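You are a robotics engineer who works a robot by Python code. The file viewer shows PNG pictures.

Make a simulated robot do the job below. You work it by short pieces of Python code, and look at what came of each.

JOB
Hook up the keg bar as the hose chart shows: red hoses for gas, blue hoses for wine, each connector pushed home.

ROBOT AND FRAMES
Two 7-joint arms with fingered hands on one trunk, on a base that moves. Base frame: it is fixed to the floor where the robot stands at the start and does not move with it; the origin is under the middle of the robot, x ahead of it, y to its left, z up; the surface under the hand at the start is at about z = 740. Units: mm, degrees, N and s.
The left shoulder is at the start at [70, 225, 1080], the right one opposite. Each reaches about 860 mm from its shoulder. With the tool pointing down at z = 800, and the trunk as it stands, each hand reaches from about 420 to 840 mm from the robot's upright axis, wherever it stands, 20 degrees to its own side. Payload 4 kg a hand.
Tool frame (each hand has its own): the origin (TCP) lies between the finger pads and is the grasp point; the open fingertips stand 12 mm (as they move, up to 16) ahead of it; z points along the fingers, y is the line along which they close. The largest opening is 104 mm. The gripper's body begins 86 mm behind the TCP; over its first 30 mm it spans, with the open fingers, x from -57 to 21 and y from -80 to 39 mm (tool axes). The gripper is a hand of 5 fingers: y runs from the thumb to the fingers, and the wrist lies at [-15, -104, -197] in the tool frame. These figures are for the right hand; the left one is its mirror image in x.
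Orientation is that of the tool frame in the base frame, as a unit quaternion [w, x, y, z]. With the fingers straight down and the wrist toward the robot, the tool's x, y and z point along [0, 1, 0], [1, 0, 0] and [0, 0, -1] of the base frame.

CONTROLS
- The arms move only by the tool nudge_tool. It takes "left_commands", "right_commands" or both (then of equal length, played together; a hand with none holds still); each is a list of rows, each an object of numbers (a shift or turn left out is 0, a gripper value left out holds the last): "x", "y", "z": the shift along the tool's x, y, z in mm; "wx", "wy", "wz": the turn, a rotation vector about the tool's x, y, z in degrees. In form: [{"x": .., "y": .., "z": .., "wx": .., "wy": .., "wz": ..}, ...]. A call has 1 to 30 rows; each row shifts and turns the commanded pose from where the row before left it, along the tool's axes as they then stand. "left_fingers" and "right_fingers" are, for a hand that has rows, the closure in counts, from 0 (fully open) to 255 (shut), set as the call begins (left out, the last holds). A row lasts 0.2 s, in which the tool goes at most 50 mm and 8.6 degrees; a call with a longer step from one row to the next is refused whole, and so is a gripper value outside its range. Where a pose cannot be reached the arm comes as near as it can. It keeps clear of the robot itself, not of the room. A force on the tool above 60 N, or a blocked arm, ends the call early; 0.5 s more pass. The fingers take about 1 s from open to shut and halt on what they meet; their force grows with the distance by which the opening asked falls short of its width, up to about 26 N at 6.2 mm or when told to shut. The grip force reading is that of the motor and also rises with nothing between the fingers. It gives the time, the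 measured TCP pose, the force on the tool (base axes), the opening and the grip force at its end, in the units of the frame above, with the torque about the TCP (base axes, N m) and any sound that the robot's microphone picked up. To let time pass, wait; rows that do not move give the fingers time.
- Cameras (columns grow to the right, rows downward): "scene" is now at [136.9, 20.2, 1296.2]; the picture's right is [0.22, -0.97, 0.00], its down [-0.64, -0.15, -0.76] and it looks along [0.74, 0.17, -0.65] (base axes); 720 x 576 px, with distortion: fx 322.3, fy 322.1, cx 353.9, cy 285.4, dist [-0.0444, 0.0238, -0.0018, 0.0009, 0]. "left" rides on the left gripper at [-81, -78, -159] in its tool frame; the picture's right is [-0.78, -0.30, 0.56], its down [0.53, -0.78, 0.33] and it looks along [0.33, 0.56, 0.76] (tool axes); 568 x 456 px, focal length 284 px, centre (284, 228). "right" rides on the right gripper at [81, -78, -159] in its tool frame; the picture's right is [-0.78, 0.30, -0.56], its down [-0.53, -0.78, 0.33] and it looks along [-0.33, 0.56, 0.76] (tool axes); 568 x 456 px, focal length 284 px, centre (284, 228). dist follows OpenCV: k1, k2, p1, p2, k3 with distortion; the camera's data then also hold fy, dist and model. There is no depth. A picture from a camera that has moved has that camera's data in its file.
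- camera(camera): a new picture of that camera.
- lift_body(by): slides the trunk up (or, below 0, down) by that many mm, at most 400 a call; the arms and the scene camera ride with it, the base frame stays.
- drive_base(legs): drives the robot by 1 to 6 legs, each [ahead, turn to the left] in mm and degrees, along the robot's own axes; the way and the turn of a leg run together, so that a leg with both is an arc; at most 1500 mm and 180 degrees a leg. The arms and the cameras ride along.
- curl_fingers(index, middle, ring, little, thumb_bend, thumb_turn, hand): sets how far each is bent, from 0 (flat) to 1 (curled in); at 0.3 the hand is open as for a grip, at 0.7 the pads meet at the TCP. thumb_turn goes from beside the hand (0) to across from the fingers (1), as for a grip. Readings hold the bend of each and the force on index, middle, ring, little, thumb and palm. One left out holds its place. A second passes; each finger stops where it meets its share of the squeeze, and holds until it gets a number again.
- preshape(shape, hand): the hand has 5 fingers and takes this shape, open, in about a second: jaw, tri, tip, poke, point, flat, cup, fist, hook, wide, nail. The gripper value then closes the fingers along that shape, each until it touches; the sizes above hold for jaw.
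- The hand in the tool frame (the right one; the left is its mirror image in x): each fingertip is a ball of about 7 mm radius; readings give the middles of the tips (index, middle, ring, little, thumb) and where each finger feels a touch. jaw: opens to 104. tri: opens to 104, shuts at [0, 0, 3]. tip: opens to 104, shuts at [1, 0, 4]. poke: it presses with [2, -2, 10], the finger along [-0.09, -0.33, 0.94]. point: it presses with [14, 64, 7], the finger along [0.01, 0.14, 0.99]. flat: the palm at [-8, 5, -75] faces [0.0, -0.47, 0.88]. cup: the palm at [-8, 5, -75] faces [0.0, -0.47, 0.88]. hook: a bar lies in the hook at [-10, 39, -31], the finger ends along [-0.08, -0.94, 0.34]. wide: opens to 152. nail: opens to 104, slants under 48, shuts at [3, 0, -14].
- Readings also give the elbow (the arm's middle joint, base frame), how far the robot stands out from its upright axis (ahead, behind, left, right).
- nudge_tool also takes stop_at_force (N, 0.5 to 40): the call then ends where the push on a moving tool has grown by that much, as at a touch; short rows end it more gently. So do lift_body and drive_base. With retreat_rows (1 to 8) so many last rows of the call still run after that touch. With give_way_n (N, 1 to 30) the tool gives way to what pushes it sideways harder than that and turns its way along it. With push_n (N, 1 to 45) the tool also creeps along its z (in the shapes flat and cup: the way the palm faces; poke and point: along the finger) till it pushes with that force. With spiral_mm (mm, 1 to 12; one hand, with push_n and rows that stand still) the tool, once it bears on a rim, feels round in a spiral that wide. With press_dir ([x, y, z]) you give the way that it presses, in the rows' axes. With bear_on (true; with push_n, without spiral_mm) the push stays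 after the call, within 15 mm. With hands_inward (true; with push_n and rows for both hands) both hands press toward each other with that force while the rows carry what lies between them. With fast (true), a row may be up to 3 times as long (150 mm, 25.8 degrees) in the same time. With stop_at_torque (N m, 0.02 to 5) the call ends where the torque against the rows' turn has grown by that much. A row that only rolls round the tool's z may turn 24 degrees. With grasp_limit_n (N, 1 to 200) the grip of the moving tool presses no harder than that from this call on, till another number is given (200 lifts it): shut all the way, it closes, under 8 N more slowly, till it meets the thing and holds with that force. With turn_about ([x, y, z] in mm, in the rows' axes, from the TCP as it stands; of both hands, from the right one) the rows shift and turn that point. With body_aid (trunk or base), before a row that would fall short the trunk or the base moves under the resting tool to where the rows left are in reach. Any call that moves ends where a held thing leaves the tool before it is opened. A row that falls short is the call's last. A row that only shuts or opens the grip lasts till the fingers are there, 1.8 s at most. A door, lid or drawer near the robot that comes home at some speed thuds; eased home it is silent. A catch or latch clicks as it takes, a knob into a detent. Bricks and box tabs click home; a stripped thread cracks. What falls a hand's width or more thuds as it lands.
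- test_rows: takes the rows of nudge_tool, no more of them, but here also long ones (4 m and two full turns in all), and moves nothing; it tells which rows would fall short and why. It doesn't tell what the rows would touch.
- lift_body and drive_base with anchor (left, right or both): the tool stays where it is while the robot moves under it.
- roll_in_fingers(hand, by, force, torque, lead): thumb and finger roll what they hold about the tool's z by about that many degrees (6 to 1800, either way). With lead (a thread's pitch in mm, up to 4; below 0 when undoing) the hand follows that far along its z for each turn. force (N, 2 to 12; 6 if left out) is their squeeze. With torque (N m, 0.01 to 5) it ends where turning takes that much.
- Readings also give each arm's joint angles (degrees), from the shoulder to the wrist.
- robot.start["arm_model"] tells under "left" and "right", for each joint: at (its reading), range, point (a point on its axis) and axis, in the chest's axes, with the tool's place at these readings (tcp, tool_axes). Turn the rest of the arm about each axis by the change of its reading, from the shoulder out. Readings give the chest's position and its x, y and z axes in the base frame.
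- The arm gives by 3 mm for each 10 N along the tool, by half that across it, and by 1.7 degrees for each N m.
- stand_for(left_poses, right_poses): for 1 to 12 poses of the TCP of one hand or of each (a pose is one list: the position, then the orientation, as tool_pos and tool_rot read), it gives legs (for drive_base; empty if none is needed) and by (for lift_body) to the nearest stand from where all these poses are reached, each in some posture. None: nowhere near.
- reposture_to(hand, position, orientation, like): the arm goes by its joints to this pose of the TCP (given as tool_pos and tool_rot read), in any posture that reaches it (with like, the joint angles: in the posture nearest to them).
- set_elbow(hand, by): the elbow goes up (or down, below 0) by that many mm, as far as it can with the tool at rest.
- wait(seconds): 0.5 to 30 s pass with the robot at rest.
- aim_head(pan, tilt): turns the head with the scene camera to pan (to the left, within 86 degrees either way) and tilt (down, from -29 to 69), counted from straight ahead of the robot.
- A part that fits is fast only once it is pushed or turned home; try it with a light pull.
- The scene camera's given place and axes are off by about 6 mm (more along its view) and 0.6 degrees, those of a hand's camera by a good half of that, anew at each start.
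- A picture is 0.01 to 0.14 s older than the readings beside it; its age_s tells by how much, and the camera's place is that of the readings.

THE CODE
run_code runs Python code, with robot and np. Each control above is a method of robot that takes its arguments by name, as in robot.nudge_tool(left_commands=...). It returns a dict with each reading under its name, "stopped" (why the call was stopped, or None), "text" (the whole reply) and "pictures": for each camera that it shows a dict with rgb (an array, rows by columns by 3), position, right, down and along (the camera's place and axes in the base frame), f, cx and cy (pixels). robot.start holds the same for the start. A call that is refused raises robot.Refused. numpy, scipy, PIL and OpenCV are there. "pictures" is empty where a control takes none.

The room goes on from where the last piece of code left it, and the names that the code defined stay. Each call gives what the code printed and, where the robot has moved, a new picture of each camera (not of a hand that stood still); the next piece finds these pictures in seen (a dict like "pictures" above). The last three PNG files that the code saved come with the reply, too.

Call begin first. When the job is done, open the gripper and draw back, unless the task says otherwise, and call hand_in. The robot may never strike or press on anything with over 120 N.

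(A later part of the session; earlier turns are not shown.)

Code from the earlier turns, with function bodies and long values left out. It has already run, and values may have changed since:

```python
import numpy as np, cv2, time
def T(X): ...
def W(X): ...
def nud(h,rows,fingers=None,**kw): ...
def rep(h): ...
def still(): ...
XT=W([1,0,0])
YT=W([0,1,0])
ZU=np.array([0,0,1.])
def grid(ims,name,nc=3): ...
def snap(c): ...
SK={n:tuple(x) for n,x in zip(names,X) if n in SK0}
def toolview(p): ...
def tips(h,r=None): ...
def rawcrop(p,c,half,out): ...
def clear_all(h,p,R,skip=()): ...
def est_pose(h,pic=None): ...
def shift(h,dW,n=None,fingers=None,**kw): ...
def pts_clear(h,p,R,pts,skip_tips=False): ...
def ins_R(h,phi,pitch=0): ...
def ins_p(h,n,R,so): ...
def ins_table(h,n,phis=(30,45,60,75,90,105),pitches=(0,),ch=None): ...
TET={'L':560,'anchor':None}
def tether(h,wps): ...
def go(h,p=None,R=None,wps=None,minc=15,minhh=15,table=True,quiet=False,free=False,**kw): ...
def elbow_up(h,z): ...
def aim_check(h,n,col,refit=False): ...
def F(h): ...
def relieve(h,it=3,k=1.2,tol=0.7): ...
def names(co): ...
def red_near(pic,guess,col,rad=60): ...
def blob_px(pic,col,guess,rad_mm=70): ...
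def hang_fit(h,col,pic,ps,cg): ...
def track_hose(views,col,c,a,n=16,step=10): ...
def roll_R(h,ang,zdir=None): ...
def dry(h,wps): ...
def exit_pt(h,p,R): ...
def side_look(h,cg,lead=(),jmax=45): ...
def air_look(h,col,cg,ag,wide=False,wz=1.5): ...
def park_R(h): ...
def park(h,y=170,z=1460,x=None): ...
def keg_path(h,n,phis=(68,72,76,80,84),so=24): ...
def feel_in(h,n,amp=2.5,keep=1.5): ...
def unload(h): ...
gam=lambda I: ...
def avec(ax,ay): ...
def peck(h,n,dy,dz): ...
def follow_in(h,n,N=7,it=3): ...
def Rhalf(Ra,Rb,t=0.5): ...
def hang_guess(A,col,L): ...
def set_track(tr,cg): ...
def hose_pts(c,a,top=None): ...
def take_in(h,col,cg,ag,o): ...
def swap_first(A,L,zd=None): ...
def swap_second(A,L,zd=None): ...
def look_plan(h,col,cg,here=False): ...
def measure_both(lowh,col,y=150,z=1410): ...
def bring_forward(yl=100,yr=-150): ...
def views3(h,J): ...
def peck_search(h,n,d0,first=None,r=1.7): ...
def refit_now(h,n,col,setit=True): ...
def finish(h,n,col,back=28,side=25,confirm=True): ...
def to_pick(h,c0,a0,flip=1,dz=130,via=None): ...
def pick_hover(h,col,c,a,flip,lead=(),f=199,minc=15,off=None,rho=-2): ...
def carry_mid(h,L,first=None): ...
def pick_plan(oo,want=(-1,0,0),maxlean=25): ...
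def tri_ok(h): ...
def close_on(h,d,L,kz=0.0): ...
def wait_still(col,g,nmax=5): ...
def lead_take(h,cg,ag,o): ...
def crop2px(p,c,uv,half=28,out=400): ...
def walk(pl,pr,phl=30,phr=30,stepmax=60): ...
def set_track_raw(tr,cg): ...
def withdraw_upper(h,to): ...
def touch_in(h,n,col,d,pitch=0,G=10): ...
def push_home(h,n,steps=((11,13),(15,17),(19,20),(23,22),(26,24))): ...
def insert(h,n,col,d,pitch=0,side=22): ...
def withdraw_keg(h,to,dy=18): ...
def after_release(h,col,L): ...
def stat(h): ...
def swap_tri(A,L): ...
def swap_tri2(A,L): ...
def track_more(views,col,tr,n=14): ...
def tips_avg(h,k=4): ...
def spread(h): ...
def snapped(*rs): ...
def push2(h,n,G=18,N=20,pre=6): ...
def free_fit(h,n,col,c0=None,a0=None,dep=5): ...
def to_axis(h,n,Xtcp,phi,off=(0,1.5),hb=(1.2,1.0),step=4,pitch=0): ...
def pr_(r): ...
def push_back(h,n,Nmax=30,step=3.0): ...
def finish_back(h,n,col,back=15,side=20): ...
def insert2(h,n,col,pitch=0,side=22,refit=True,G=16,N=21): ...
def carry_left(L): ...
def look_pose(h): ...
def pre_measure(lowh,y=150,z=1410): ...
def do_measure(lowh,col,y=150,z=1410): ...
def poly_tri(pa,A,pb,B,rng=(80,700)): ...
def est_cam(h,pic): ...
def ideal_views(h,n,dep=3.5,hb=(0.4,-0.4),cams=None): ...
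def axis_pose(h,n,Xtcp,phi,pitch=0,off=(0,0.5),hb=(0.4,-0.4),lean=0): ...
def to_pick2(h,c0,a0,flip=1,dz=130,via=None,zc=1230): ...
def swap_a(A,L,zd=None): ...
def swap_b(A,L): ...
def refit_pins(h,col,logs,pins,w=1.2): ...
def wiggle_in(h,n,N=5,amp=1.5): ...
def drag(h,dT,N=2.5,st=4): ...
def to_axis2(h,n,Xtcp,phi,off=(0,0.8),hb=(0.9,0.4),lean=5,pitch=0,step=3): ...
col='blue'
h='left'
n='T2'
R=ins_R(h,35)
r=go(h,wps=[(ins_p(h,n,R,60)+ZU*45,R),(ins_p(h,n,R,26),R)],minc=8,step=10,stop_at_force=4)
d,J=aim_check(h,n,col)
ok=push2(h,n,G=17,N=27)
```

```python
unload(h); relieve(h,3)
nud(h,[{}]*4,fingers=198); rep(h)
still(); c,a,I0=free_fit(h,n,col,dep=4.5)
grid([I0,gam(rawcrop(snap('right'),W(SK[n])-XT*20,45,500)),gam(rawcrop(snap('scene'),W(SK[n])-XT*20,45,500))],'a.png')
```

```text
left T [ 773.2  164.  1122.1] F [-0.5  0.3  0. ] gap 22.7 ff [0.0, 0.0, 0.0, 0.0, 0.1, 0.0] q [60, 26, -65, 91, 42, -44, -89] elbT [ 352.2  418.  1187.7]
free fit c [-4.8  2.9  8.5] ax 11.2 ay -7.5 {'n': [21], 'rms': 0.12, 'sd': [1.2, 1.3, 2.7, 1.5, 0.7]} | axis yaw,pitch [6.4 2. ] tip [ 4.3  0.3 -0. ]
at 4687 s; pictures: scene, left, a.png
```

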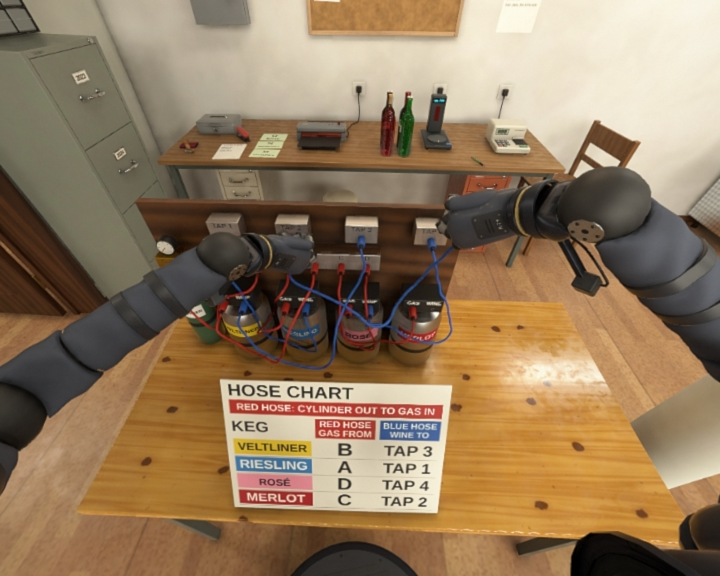

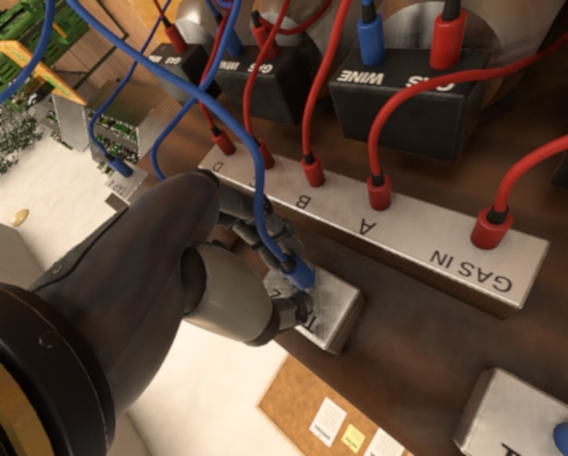

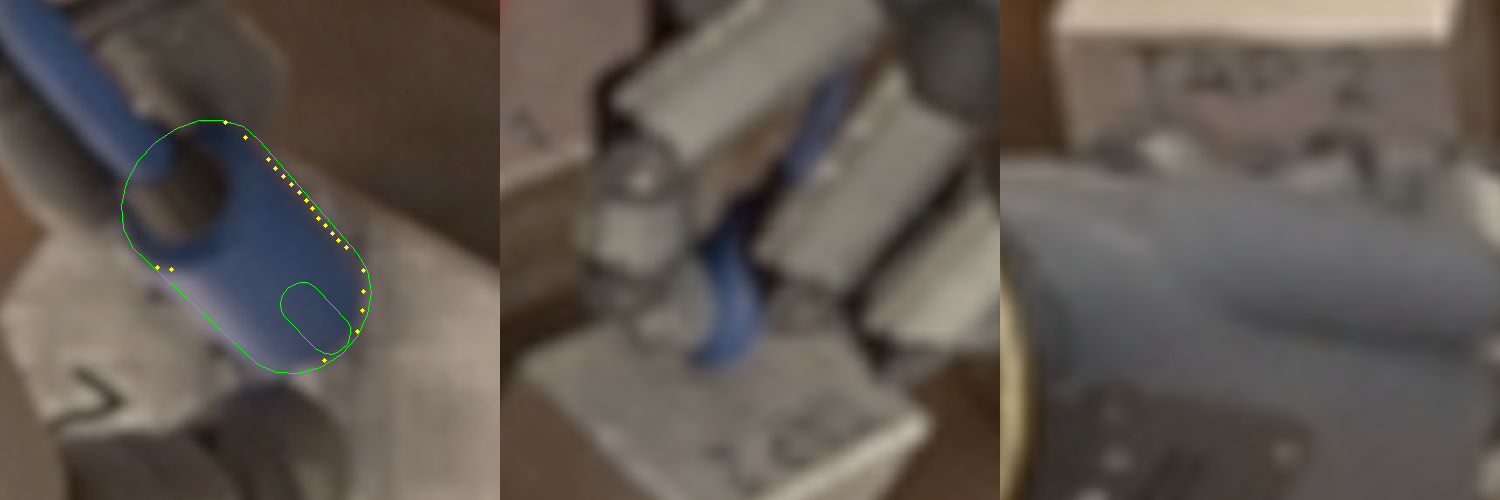

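```python
r=to_axis2(h,n,-43,35,off=(0,1.0),hb=(-0.3,0.0),lean=0); print(r['stopped']); rep(h)
still(); c,a,I=free_fit(h,n,col,dep=4.3); grid([I,gam(rawcrop(snap('right'),W(SK[n])-XT*20,45,500)),gam(rawcrop(snap('scene'),W(SK[n])-XT*20,45,500))],'a.png')
```

```text
None
left T [ 753.5  167.  1115.4] F [-0.1  0.2 -0.5] gap 22.7 ff [0.1, 0.1, 0.1, 0.0, 0.0, 0.0] q [54, 32, -65, 96, 37, -28, -95] elbT [ 322.1  442.9 1169. ]
free fit c [-1.1 -1.3 26.8] ax 10.9 ay 11.6 {'n': [23], 'rms': 0.07, 'sd': [1.1, 1.1, 2.6, 1.0, 0.8]} | axis yaw,pitch [-15.4   2.4] tip [ 3.8 -4.9  0.4]
at 4689 s; pictures: scene, left, a.png
```

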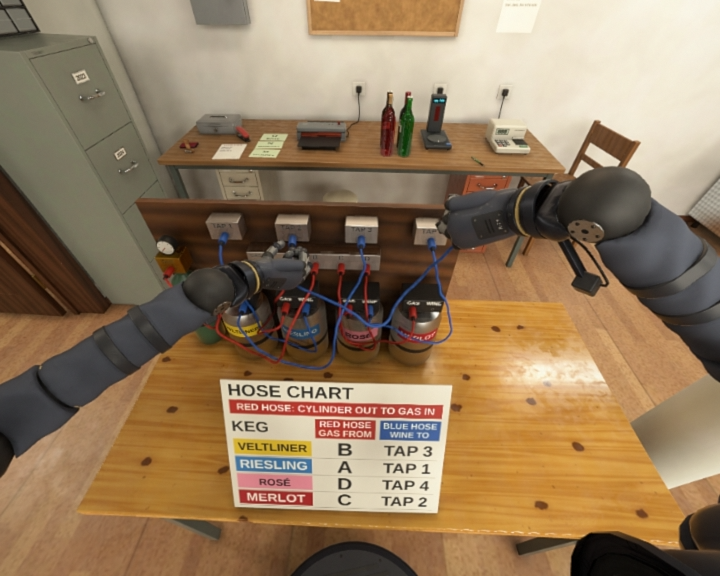

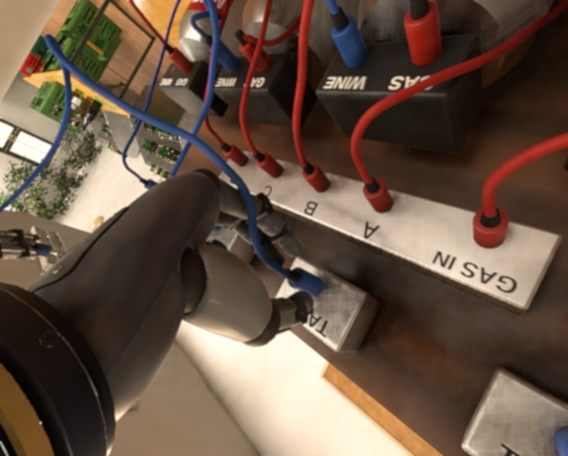

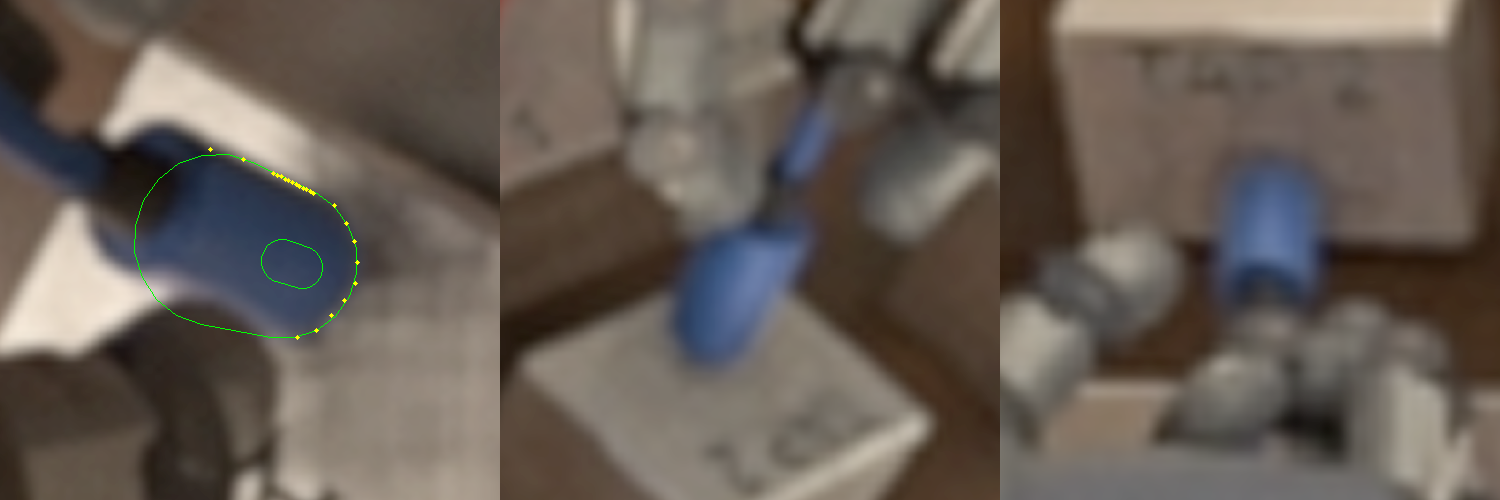

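```python
p,R=est_pose(h); aw=W([1,0.10,0.04]); aw/=np.linalg.norm(aw); cw=W(SK[n])+W([4.3,0.3,0])-aw*22
c,a,I=free_fit(h,n,col,c0=R.T@(cw-p),a0=R.T@aw); print('boot in tool',c-a*18)
grid([I],'a.png')
```

```text
free fit c [ 1.   2.1 27.8] ax -2.4 ay -6.8 {'n': [22], 'rms': 0.03, 'sd': [1.2, 1.2, 2.8, 1.2, 1.1]} | axis yaw,pitch [6.9 1.9] tip [ 5.5 -0.3  0.1]
boot in tool [ 1.8  4.2 10. ]
at 4689 s; pictures: a.png
```

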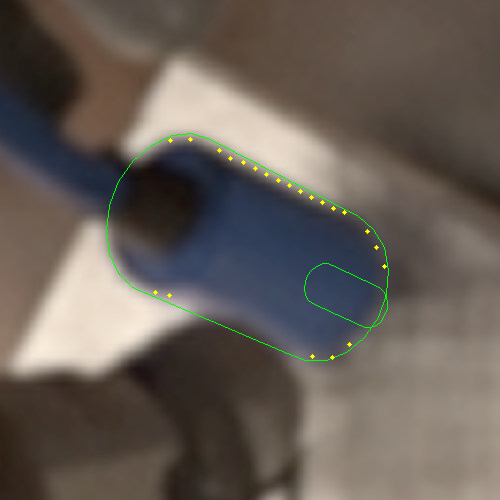

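```python
shift(h,XT*2,n=1)
nud(h,[{}]*9,fingers=255,grasp_limit_n=4); rep(h); print(tips(h)[[0,1,4]].tolist())
I=gam(rawcrop(toolview(snap(h)),np.array([0,0,15.]),28,500))
ok=push_back(h,n,28); print('snap',ok)
grid([I,gam(rawcrop(toolview(snap(h)),np.array([0,0,15.]),28,500)),gam(rawcrop(snap('scene'),W(SK[n])-XT*20,45,500))],'a.png')
```

```text
left T [ 755.1  167.6 1114.3] F [-0.9 -0.6  0.6] gap 0.2 ff [3.1, 3.2, 0.0, 0.0, 3.1, 0.0] q [54, 32, -66, 95, 38, -28, -95] elbT [ 319.6  441.1 1167.6]
[[-8.1, 4.0, 4.1], [9.4, 11.2, 5.3], [-0.1, -8.2, 3.3]]
F [-5.1 -1.1 -1.4] [4.1, 3.8, 0.0, 0.0, 5.8, 0.0] [[-8.1, 4.0, 4.1], [9.4, 11.2, 5.3], [-0.3, -6.0, 3.2]] [] tcp [-41.5  -0.1  -1.5]
F [-8.1 -0.1 -0.1] [5.3, 3.5, 0.0, 0.0, 7.6, 0.0] [[-8.1, 4.0, 4.1], [9.4, 11.2, 5.3], [-0.3, -6.0, 3.2]] [] tcp [-40.4  -1.   -0.3]
F [-14.   -0.3   0.1] [7.1, 4.3, 0.0, 0.1, 10.3, 0.0] [[-8.1, 4.0, 4.1], [9.4, 11.2, 5.3], [-0.3, -6.0, 3.2]] [] tcp [-40.   -2.   -0.7]
F [-17.9  -0.7  -1.2] [8.4, 4.7, 0.0, 0.0, 13.1, 0.1] [[-8.1, 4.0, 4.1], [9.4, 11.2, 5.3], [0.6, -6.0, 3.0]] [] tcp [-40.5  -0.9  -1.1]
F [-23.    0.9  -0.2] [9.6, 4.8, 0.0, 0.1, 17.1, 0.0] [[-8.1, 4.0, 4.1], [9.4, 11.2, 5.3], [1.5, -4.7, 2.5]] [] tcp [-40.5  -2.4  -0.9]
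F [-26.4  -0.1   0. ] [10.6, 5.0, 0.1, 0.1, 19.5, 0.0] [[-8.1, 4.0, 4.1], [9.4, 11.2, 5.3], [1.5, -4.7, 2.5]] [] tcp [-38.6  -2.7  -0.7]
F [-32.7   0.4   0. ] [11.7, 5.3, 0.0, 0.1, 23.2, 0.0] [[-8.1, 4.0, 4.1], [9.4, 11.2, 5.3], [0.9, -4.8, 2.1]] [] tcp [-38.6  -2.9  -0.9]
snap False
at 4701 s; pictures: scene, right, left, a.png
```

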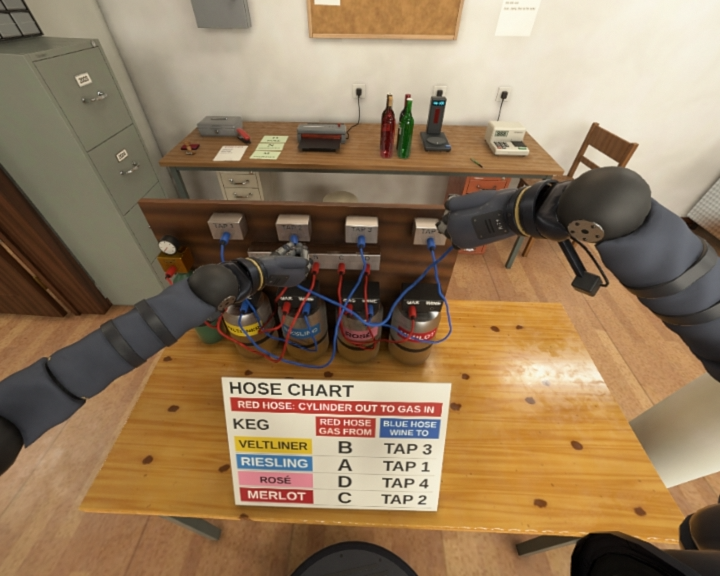

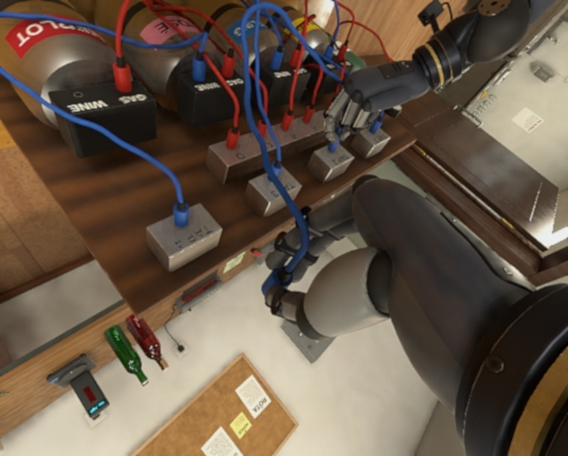

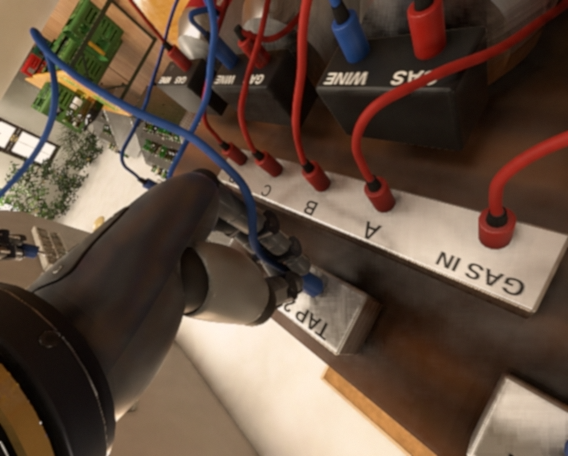

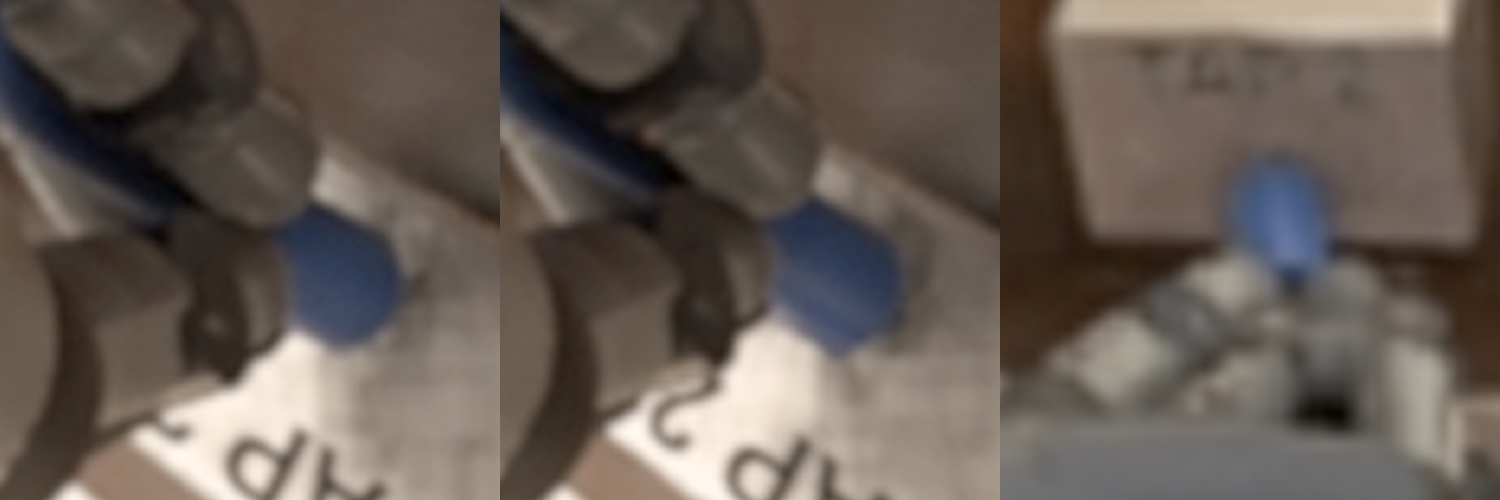

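```python
f=F(h); shift(h,XT*(f[0]+4)/1.6,n=4); f=F(h); print(f)
if f[0]<-6: shift(h,XT*(f[0]+3)/1.6,n=2)
pr_(nud(h,[{}]*2))
shift(h,YT*3.5,n=3); pr_(nud(h,[{}]*2))
grid(ideal_views(h,n,4.3,(0.2,0),cams=['left','right','scene']),'a.png',3)
```

```text
[-5.  -0.1  0.2]
F [-5.1  0.4  0.9] [5.1, 4.9, 0.0, 0.0, 6.6, 0.0] [[-8.1, 4.0, 4.1], [9.4, 11.2, 5.3], [0.6, -5.2, 2.2]] [] tcp [-40.3  -1.3  -0.6]
F [-5.1 -2.   0.6] [4.5, 6.0, 0.1, 0.0, 5.0, 0.1] [[-8.1, 4.0, 4.1], [9.4, 11.2, 5.3], [0.3, -5.5, 2.9]] [] tcp [-41.   -0.1  -1.4]
at 4706 s; pictures: scene, right, left, a.png
```

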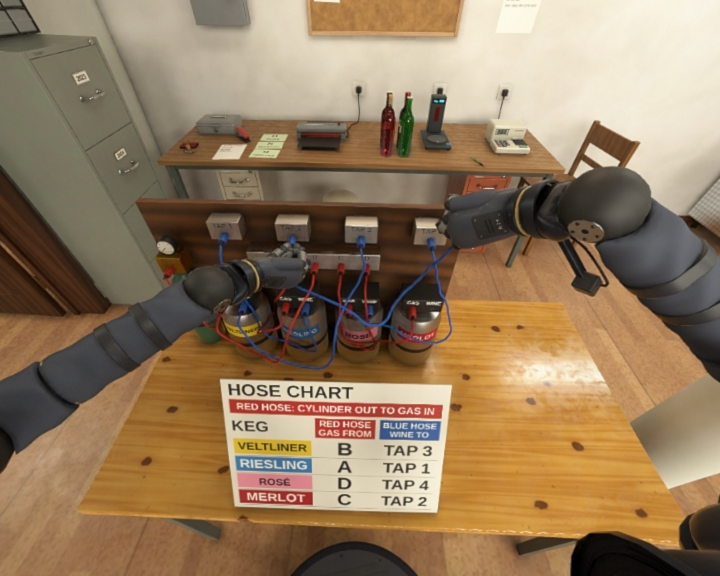

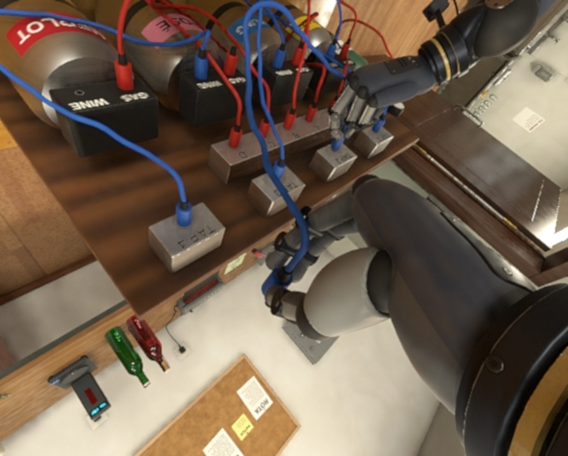

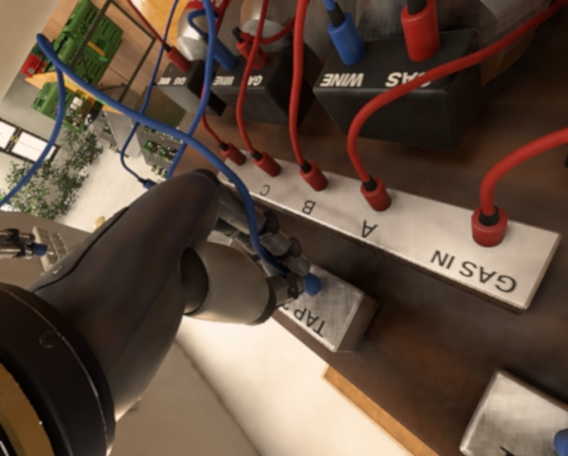

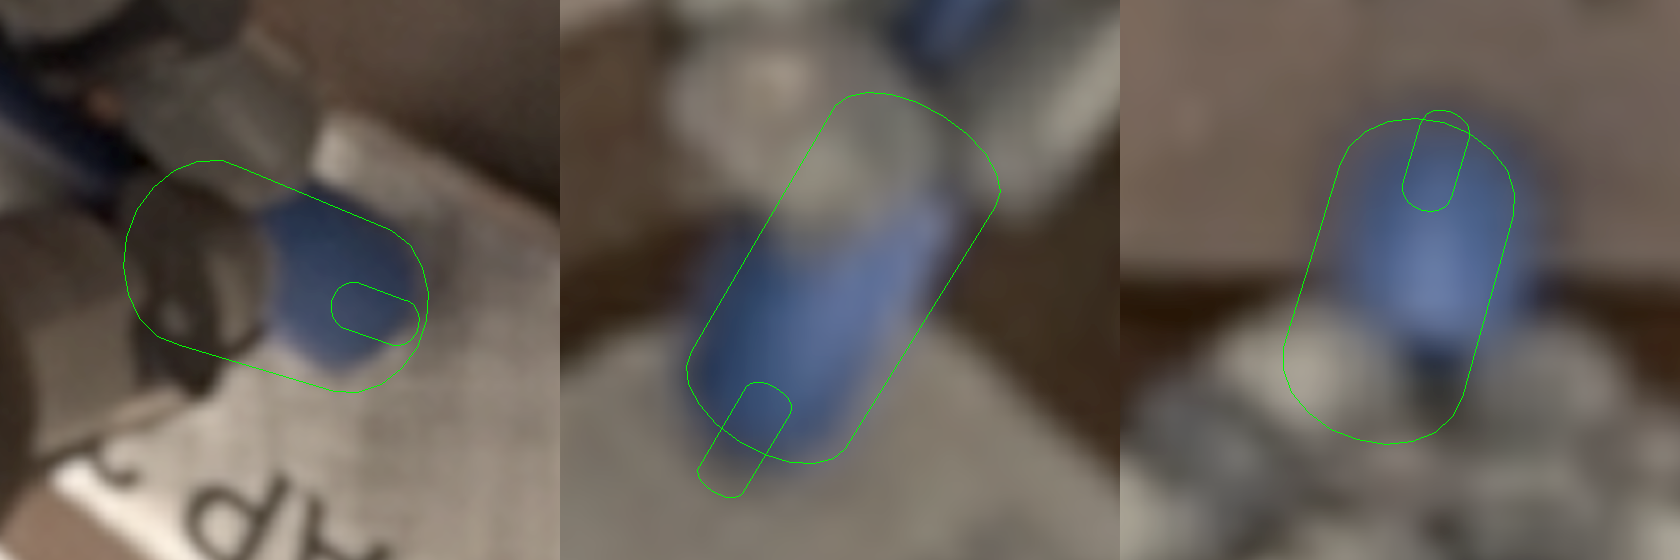

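```python
shift(h,-XT*2.5,n=2); pr_(nud(h,[{}]*2))
shift(h,W([0,3.5,1.5]),n=3); pr_(nud(h,[{}]*2))
grid(ideal_views(h,n,4.3,(0.2,0),cams=['left','right','scene']),'a.png',3)
```

```text
F [-0.9 -1.5  0.6] [2.1, 5.1, 0.0, 0.1, 2.4, 0.0] [[-8.6, 2.4, 4.4], [9.4, 11.2, 5.3], [0.3, -5.5, 2.9]] [] tcp [-41.    2.6  -0.7]
F [-1.1 -2.2 -0.4] [2.8, 6.0, 0.0, 0.1, 1.5, 0.1] [[-8.6, 2.4, 4.4], [9.4, 11.2, 5.3], [-0.4, -6.2, 3.4]] [] tcp [-41.9   4.4  -0.2]
at 4709 s; pictures: scene, left, a.png
```

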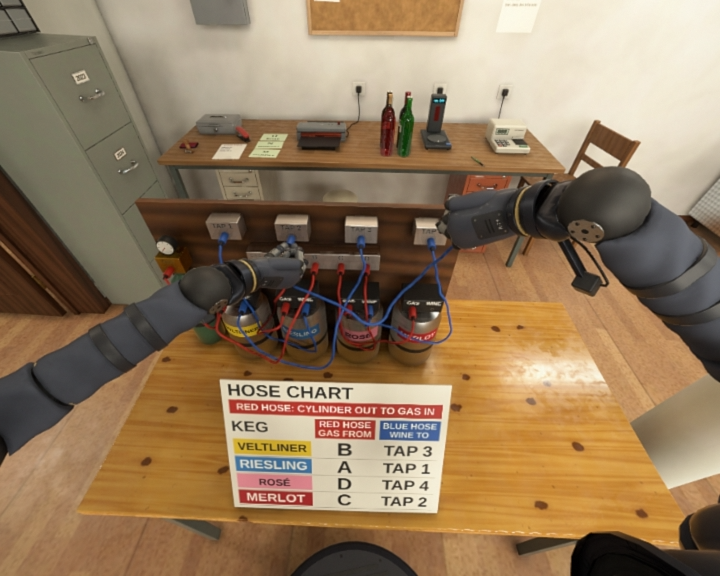

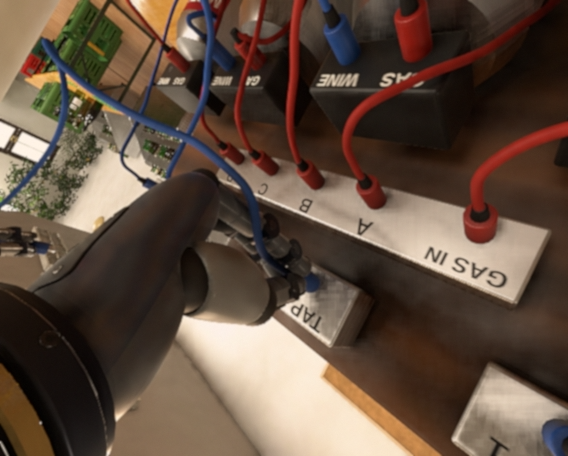

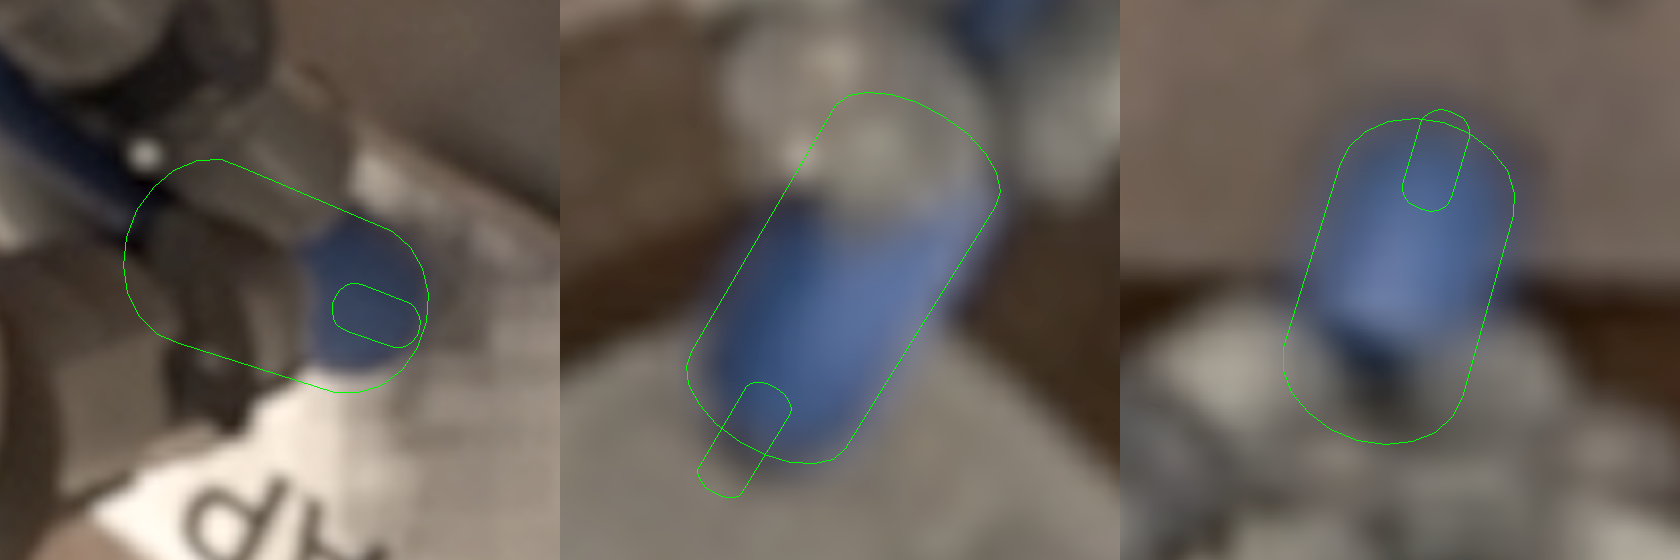

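```python
ok=False
for i in range(8):
    r=shift(h,W([3,0.0,0]),n=1); r2=nud(h,[{}]*2); pr_(r2); f=T(r2[h+'_force'])
    if snapped(r,r2): ok=True; break
    if -f[0]>26 or spread(h)>22 or np.hypot(f[1],f[2])>6: break
print('snap',ok)
grid(ideal_views(h,n,9 if ok else 4.3,(0.2,0),cams=['left','right','scene']),'a.png',3)
```

```text
F [-4.7 -2.   0.5] [3.5, 7.1, 0.1, 0.1, 2.1, 0.1] [[-8.6, 2.4, 4.4], [9.4, 11.2, 5.3], [-0.4, -6.2, 3.4]] [] tcp [-41.4   5.5  -1. ]
F [-9.3 -2.   0.5] [5.5, 7.1, 0.0, 0.0, 2.9, 0.0] [[-9.9, 4.0, 4.3], [9.4, 11.2, 5.3], [0.7, -4.8, 3.1]] [] tcp [-39.7   4.6  -1.1]
F [-12.3  -2.6   0.4] [7.4, 7.6, 0.1, 0.0, 4.1, 0.0] [[-9.9, 4.0, 4.3], [9.4, 11.2, 5.3], [0.7, -4.8, 3.1]] [] tcp [-38.2   5.5  -1.1]
>> heard: snap
F [-11.7  -1.3  -0.2] [8.1, 7.3, 0.0, 0.0, 4.9, 0.0] [[-9.9, 4.0, 4.3], [9.3, 11.9, 5.7], [0.7, -4.8, 3.1]] [] tcp [-34.    5.    0.3]
snap True
at 4713 s; pictures: scene, left, a.png
```

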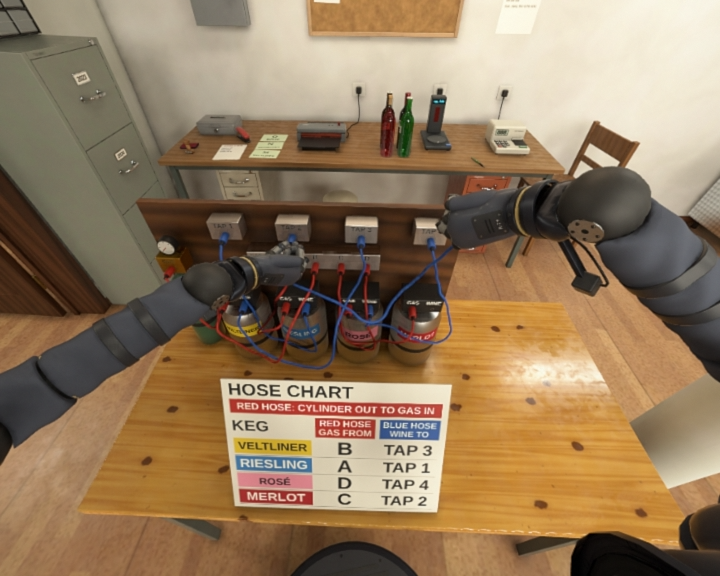

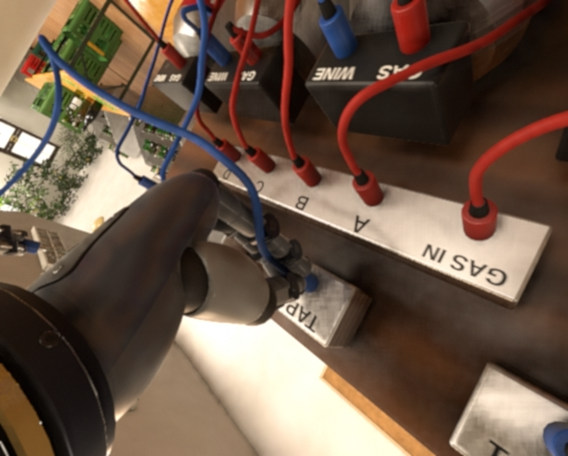

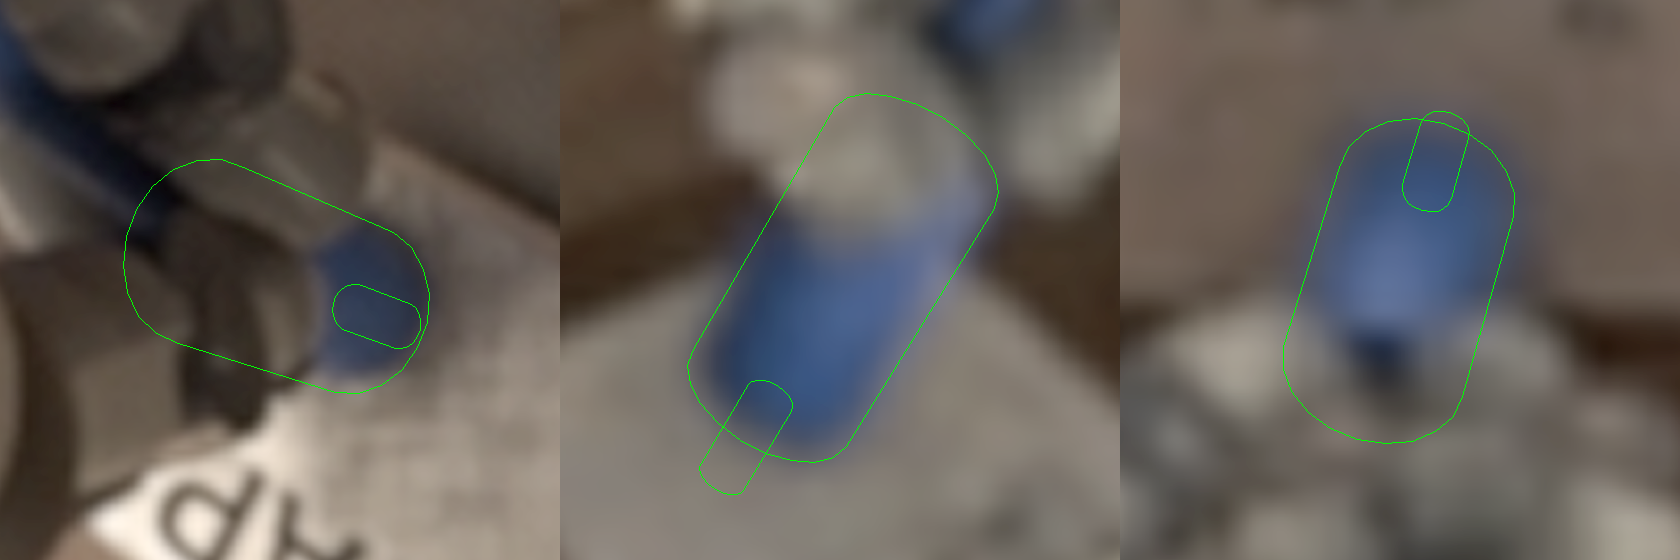

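```python
finish_back(h,n,col,back=12,side=18); print(TET); rep('right'); tips_avg('right')
```

```text
pull [ 2.8 -1.1  0.2] after 2.6
left T [ 751.2  161.7 1134.7] F [ 0.2 -0.1 -0.3] gap 32.4 ff [0.0, 0.1, 0.1, 0.0, 0.0, 0.0] q [55, 32, -65, 98, 37, -31, -93] elbT [ 320.4  443.6 1174.2]
holds True None []
T2 gap to face 0.5 {'n': [32], 'rms': 0.24, 'sd': [0.8, 0.2, 0.1, 1.7, 0.6]}
{'L': 560, 'anchor': 'T2'}
right T [ 689.6 -150.  1249.6] F [0.1 0.3 0.4] gap 9.4 ff [3.8, 3.4, 0.1, 0.1, 5.9, 0.1] q [39, 60, -20, 131, 57, -72, -74] elbT [ 396.8 -453.1 1212. ]
tips avg [[8.6, 10.4, 4.0], [-8.8, 9.8, 2.8], [0.2, -13.7, 2.7]]
at 4728 s; pictures: scene, left, a.png
```

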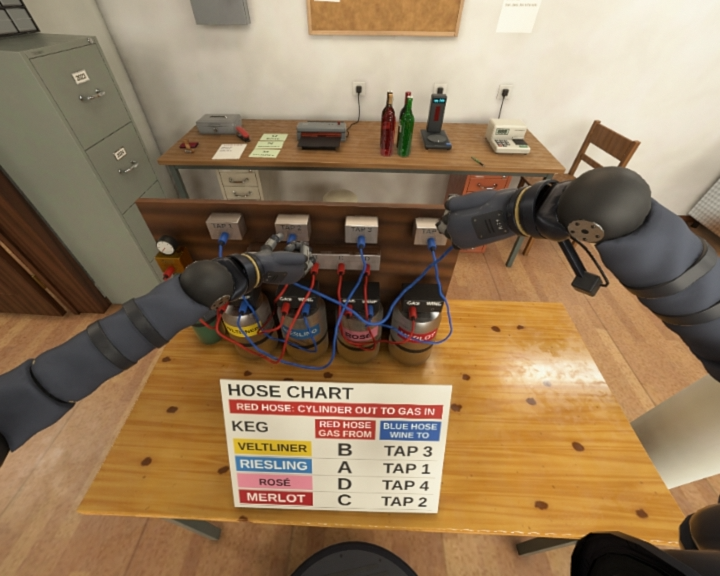

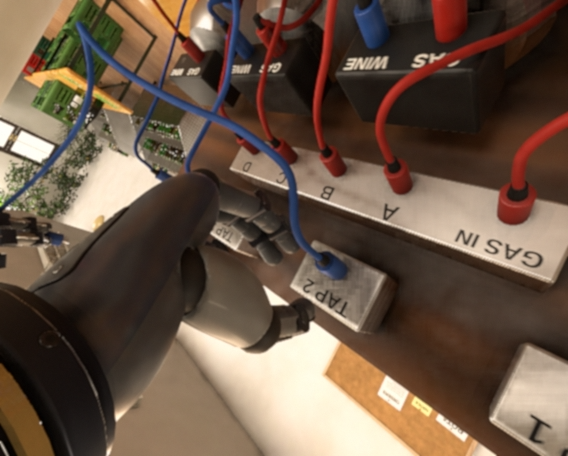

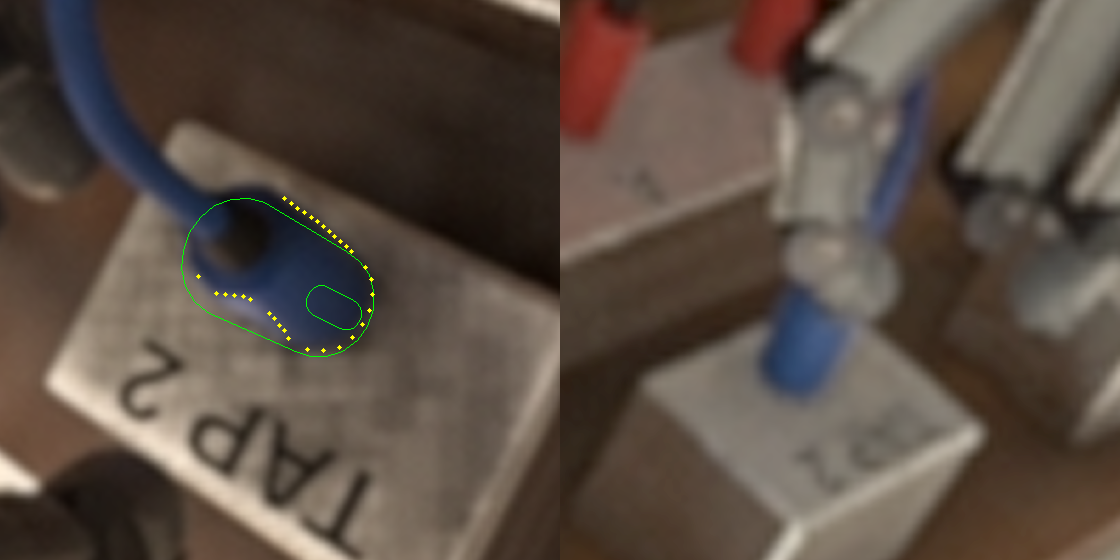

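```python
withdraw_upper(h,[680,90,1220]); rep(h)
h='right'; n='Mew'
ins_table(h,n,phis=(30,40,50,60,70),pitches=(0,2))
T4H=W(np.array([[735,-138,1102],[731,-147,1066],[732,-165,1016],[733,-184,987],[729,-199,943],[725,-215,887],[720,-188,850],[705,-140,872],[715,-64,911]],float)); T4H=np.vstack([np.linspace(T4H[i],T4H[i+1],8) for i in range(len(T4H)-1)])
for phi in (30,40,50,60,70,80):
    R=ins_R(h,phi,2); print(phi,[int(pts_clear(h,ins_p(h,n,R,so),R,T4H)-2.5) for so in (40,24,0,-9)])
```

```text
left T [ 679.9   89.3 1220. ] F [ 1.1 -0.2  0.3] gap 32.4 ff [0.1, 0.1, 0.0, 0.0, 0.0, 0.0] q [62, 23, -60, 114, 35, -65, -71] elbT [ 370.5  408.3 1195.1]
Mew right 30 0 {'heads': 9, 'kegs': 16, 'chart': 28, 'plugs': -6} m 34 arm 55 self 196 [19, 59, -49, 109, 13, -27, -56]
Mew right 30 2 {'heads': 9, 'kegs': 17, 'chart': 32, 'plugs': -6} m 34 arm 60 self 72 [-2, 16, 4, 110, 37, -56, -127]
Mew right 40 0 {'heads': 9, 'kegs': 15, 'chart': 24, 'plugs': -3} m 33 arm 51 self 79 [-1, 18, -1, 111, 26, -56, -123]
Mew right 40 2 {'heads': 9, 'kegs': 16, 'chart': 30, 'plugs': -4} m 33 arm 58 self 107 [0, 26, -7, 111, 27, -55, -113]
Mew right 50 0 {'heads': 9, 'kegs': 15, 'chart': 22, 'plugs': 2} m 32 arm 48 self 111 [2, 28, -14, 111, 15, -58, -110]
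Mew right 50 2 {'heads': 10, 'kegs': 16, 'chart': 29, 'plugs': 1} m 32 arm 56 self 124 [5, 32, -17, 111, 18, -60, -105]
Mew right 60 0 {'heads': 9, 'kegs': 14, 'chart': 21, 'plugs': 2} m 32 arm 48 self 148 [12, 40, -33, 111, 9, -63, -93]
Mew right 60 2 {'heads': 10, 'kegs': 15, 'chart': 28, 'plugs': 2} m 32 arm 56 self 157 [17, 43, -38, 111, 12, -64, -90]
Mew right 70 0 {'heads': 9, 'kegs': 12, 'chart': 18, 'plugs': 2} m 34 arm 45 self 156 [22, 43, -47, 110, 5, -70, -88]
Mew right 70 2 {'heads': 10, 'kegs': 13, 'chart': 25, 'plugs': 2} m 34 arm 53 self 164 [27, 45, -53, 110, 9, -71, -85]
30 [54, 39, 19, 14]
40 [54, 39, 20, 15]
50 [55, 40, 21, 16]
60 [55, 41, 22, 17]
70 [56, 42, 23, 19]
80 [57, 43, 25, 20]
at 4734 s; pictures: scene, left
```

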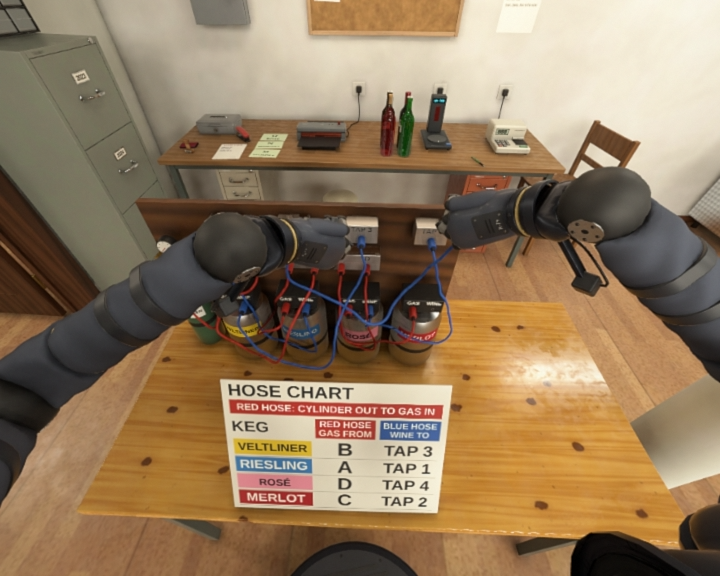

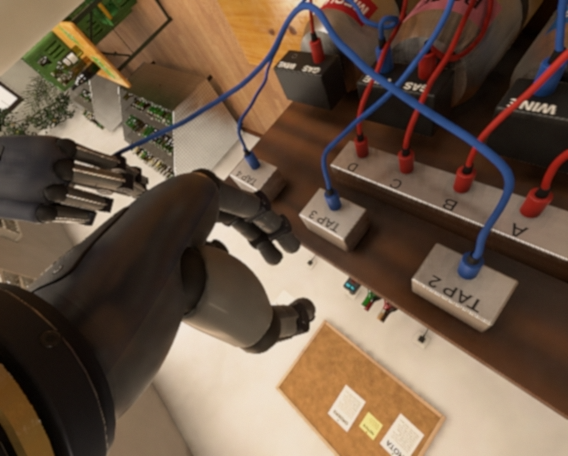

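```python
wps=keg_path(h,n,phis=(64,68,72))
dry(h,wps); print(np.round(tether(h,wps)))
go(h,wps=wps[:1],step=20); elbow_up(h,1130)
r=go(h,wps=wps[1:],minc=5,step=10,stop_at_force=4); print(r['stopped'])
d,J=aim_check(h,n,col); views3(h,J)
```

```text
keg path phi 72 clear 19
right [668, -155, 1091] hand 67 plugs#22 arm 164 self 176 hh 109 jump 6 m 11 fail None q [34, 49, -46, 129, 20, -94, -89]
right [680, -155, 1011] hand 27 plugs#24 arm 97 self 167 hh 134 jump 3 m 17 fail None q [26, 46, -49, 120, 11, -82, -88]
right [682, -155, 961] hand 20 plugs#24 arm 50 self 161 hh 155 jump 2 m 26 fail None q [23, 45, -51, 114, 5, -75, -86]
[384. 470.]
right T [ 667.8 -156.  1090.6] F [-0.1  0.  -0.7] gap 9.0 ff [4.0, 3.6, 0.1, 0.1, 6.1, 0.0] q [39, 51, -52, 130, 22, -92, -85] elbT [ 412.1 -415.4 1168.6]
right T [ 681.9 -153.5  959.6] F [ 1.  -0.3 -0.5] gap 9.0 ff [3.9, 3.5, 0.0, 0.0, 6.1, 0.1] q [29, 47, -59, 114, 7, -74, -81] elbT [ 386.1 -404.7 1126.8]
None
own refit dc [ 0.2 -0.3  0.3] ax -16.6 ay -1.4 (was ax -17.5 ay -5.5) {'n': [20], 'rms': 0.15, 'sd': [0.2, 0.3, 0.4, 1.4, 0.5]}
hole score 0.83 seen offset (right,up) -0.6 0.1 | tip->hole T [23.7 -0.2  0.2] | axis yaw -0.0 pitch up -2.1
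at 4742 s; pictures: scene, right, a.png
```

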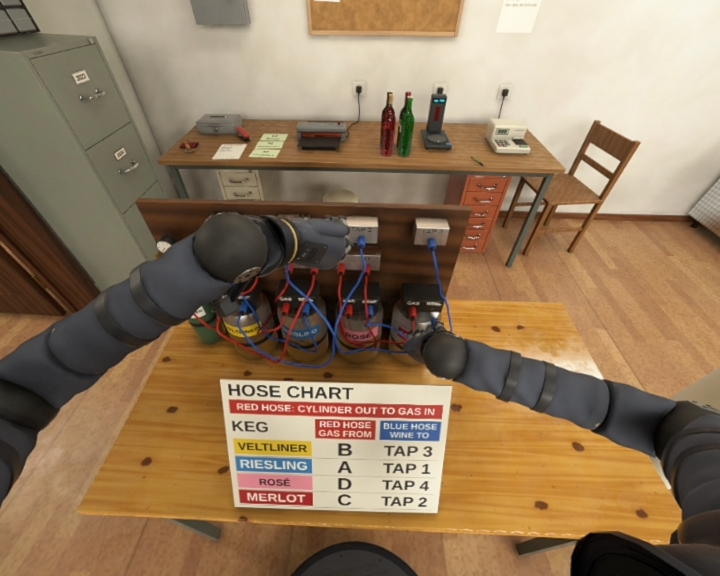

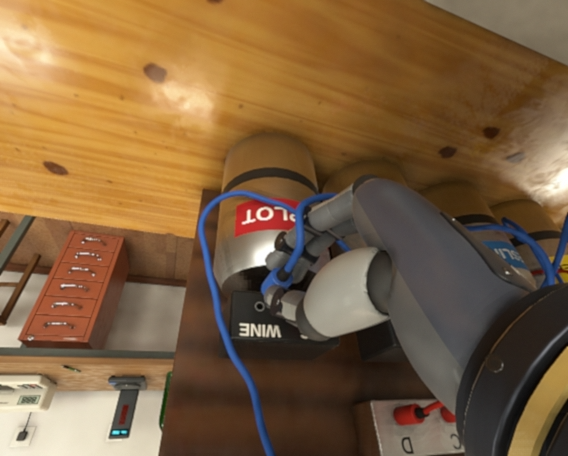

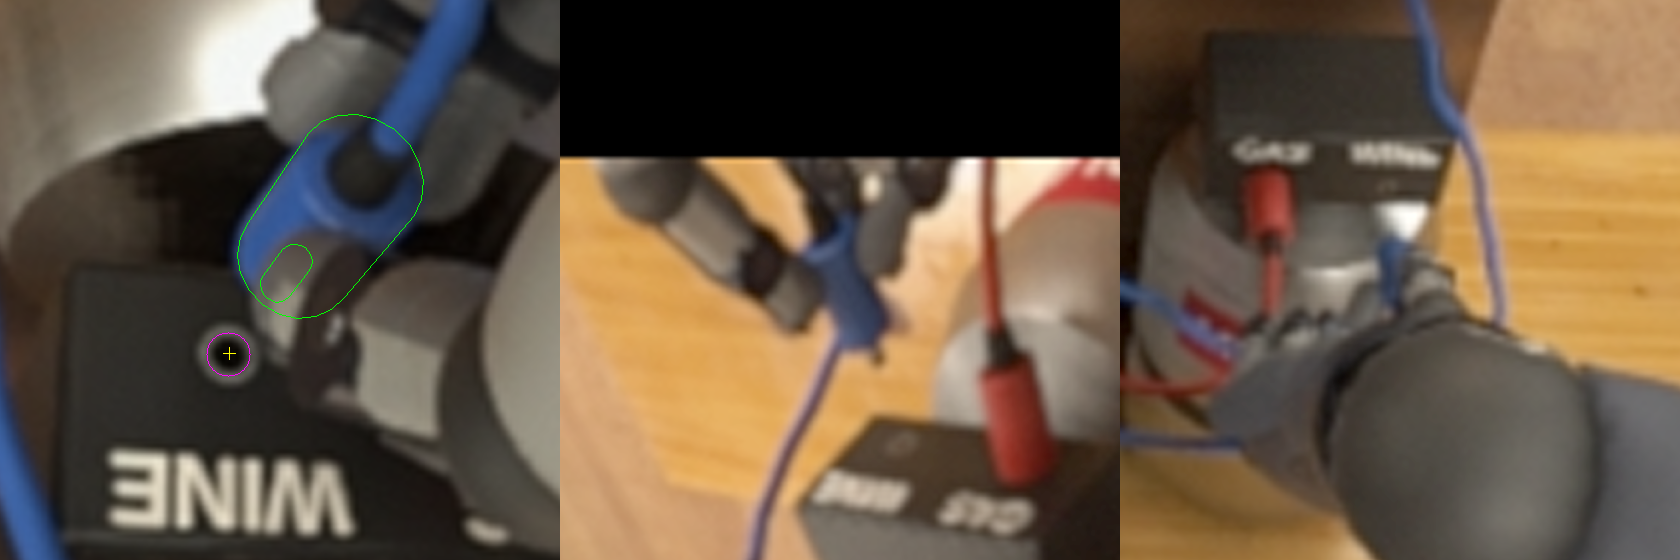

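```python
d,J=aim_check(h,n,col,refit=True)
for phi in (60,66,72):
  for pitch in (0,2,4):
    R=ins_R(h,phi,pitch); print(phi,pitch,[{k:int(v) for k,v in clear_all(h,ins_p(h,n,R,so),R).items() if v<30} for so in (24,12,-9)])
```

```text
own refit dc [ 0.2 -0.3  0.3] ax -16.6 ay -1.6 (was ax -17.5 ay -5.5) {'n': [20], 'rms': 0.13, 'sd': [0.2, 0.3, 0.4, 1.4, 0.5]}
hole score 0.81 seen offset (right,up) -0.4 0.1 | tip->hole T [23.4  0.1  1.4] | axis yaw 0.3 pitch up -5.9
60 0 [{'chart': 12, 'plugs': 16}, {'kegs': 29, 'chart': 17, 'plugs': 13}, {'heads': 9, 'kegs': 12, 'chart': 29, 'plugs': 1}]
60 2 [{'chart': 19, 'plugs': 16}, {'chart': 24, 'plugs': 12}, {'heads': 9, 'kegs': 14, 'plugs': 2}]
60 4 [{'chart': 26, 'plugs': 16}, {'plugs': 11}, {'heads': 9, 'kegs': 15, 'plugs': 2}]
66 0 [{'chart': 10, 'plugs': 18}, {'kegs': 28, 'chart': 16, 'plugs': 16}, {'heads': 9, 'kegs': 11, 'chart': 27, 'plugs': 2}]
66 2 [{'chart': 17, 'plugs': 18}, {'kegs': 29, 'chart': 23, 'plugs': 15}, {'heads': 9, 'kegs': 12, 'plugs': 2}]
66 4 [{'chart': 24, 'plugs': 18}, {'plugs': 15}, {'heads': 9, 'kegs': 14, 'plugs': 2}]
72 0 [{'chart': 7, 'plugs': 20}, {'kegs': 26, 'chart': 13, 'plugs': 18}, {'heads': 9, 'kegs': 10, 'chart': 25, 'plugs': 2}]
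72 2 [{'chart': 14, 'plugs': 20}, {'kegs': 28, 'chart': 20, 'plugs': 18}, {'heads': 9, 'kegs': 11, 'plugs': 2}]
72 4 [{'chart': 21, 'plugs': 20}, {'kegs': 29, 'chart': 27, 'plugs': 18}, {'heads': 10, 'kegs': 13, 'plugs': 2}]
at 4743 s; pictures: scene
```

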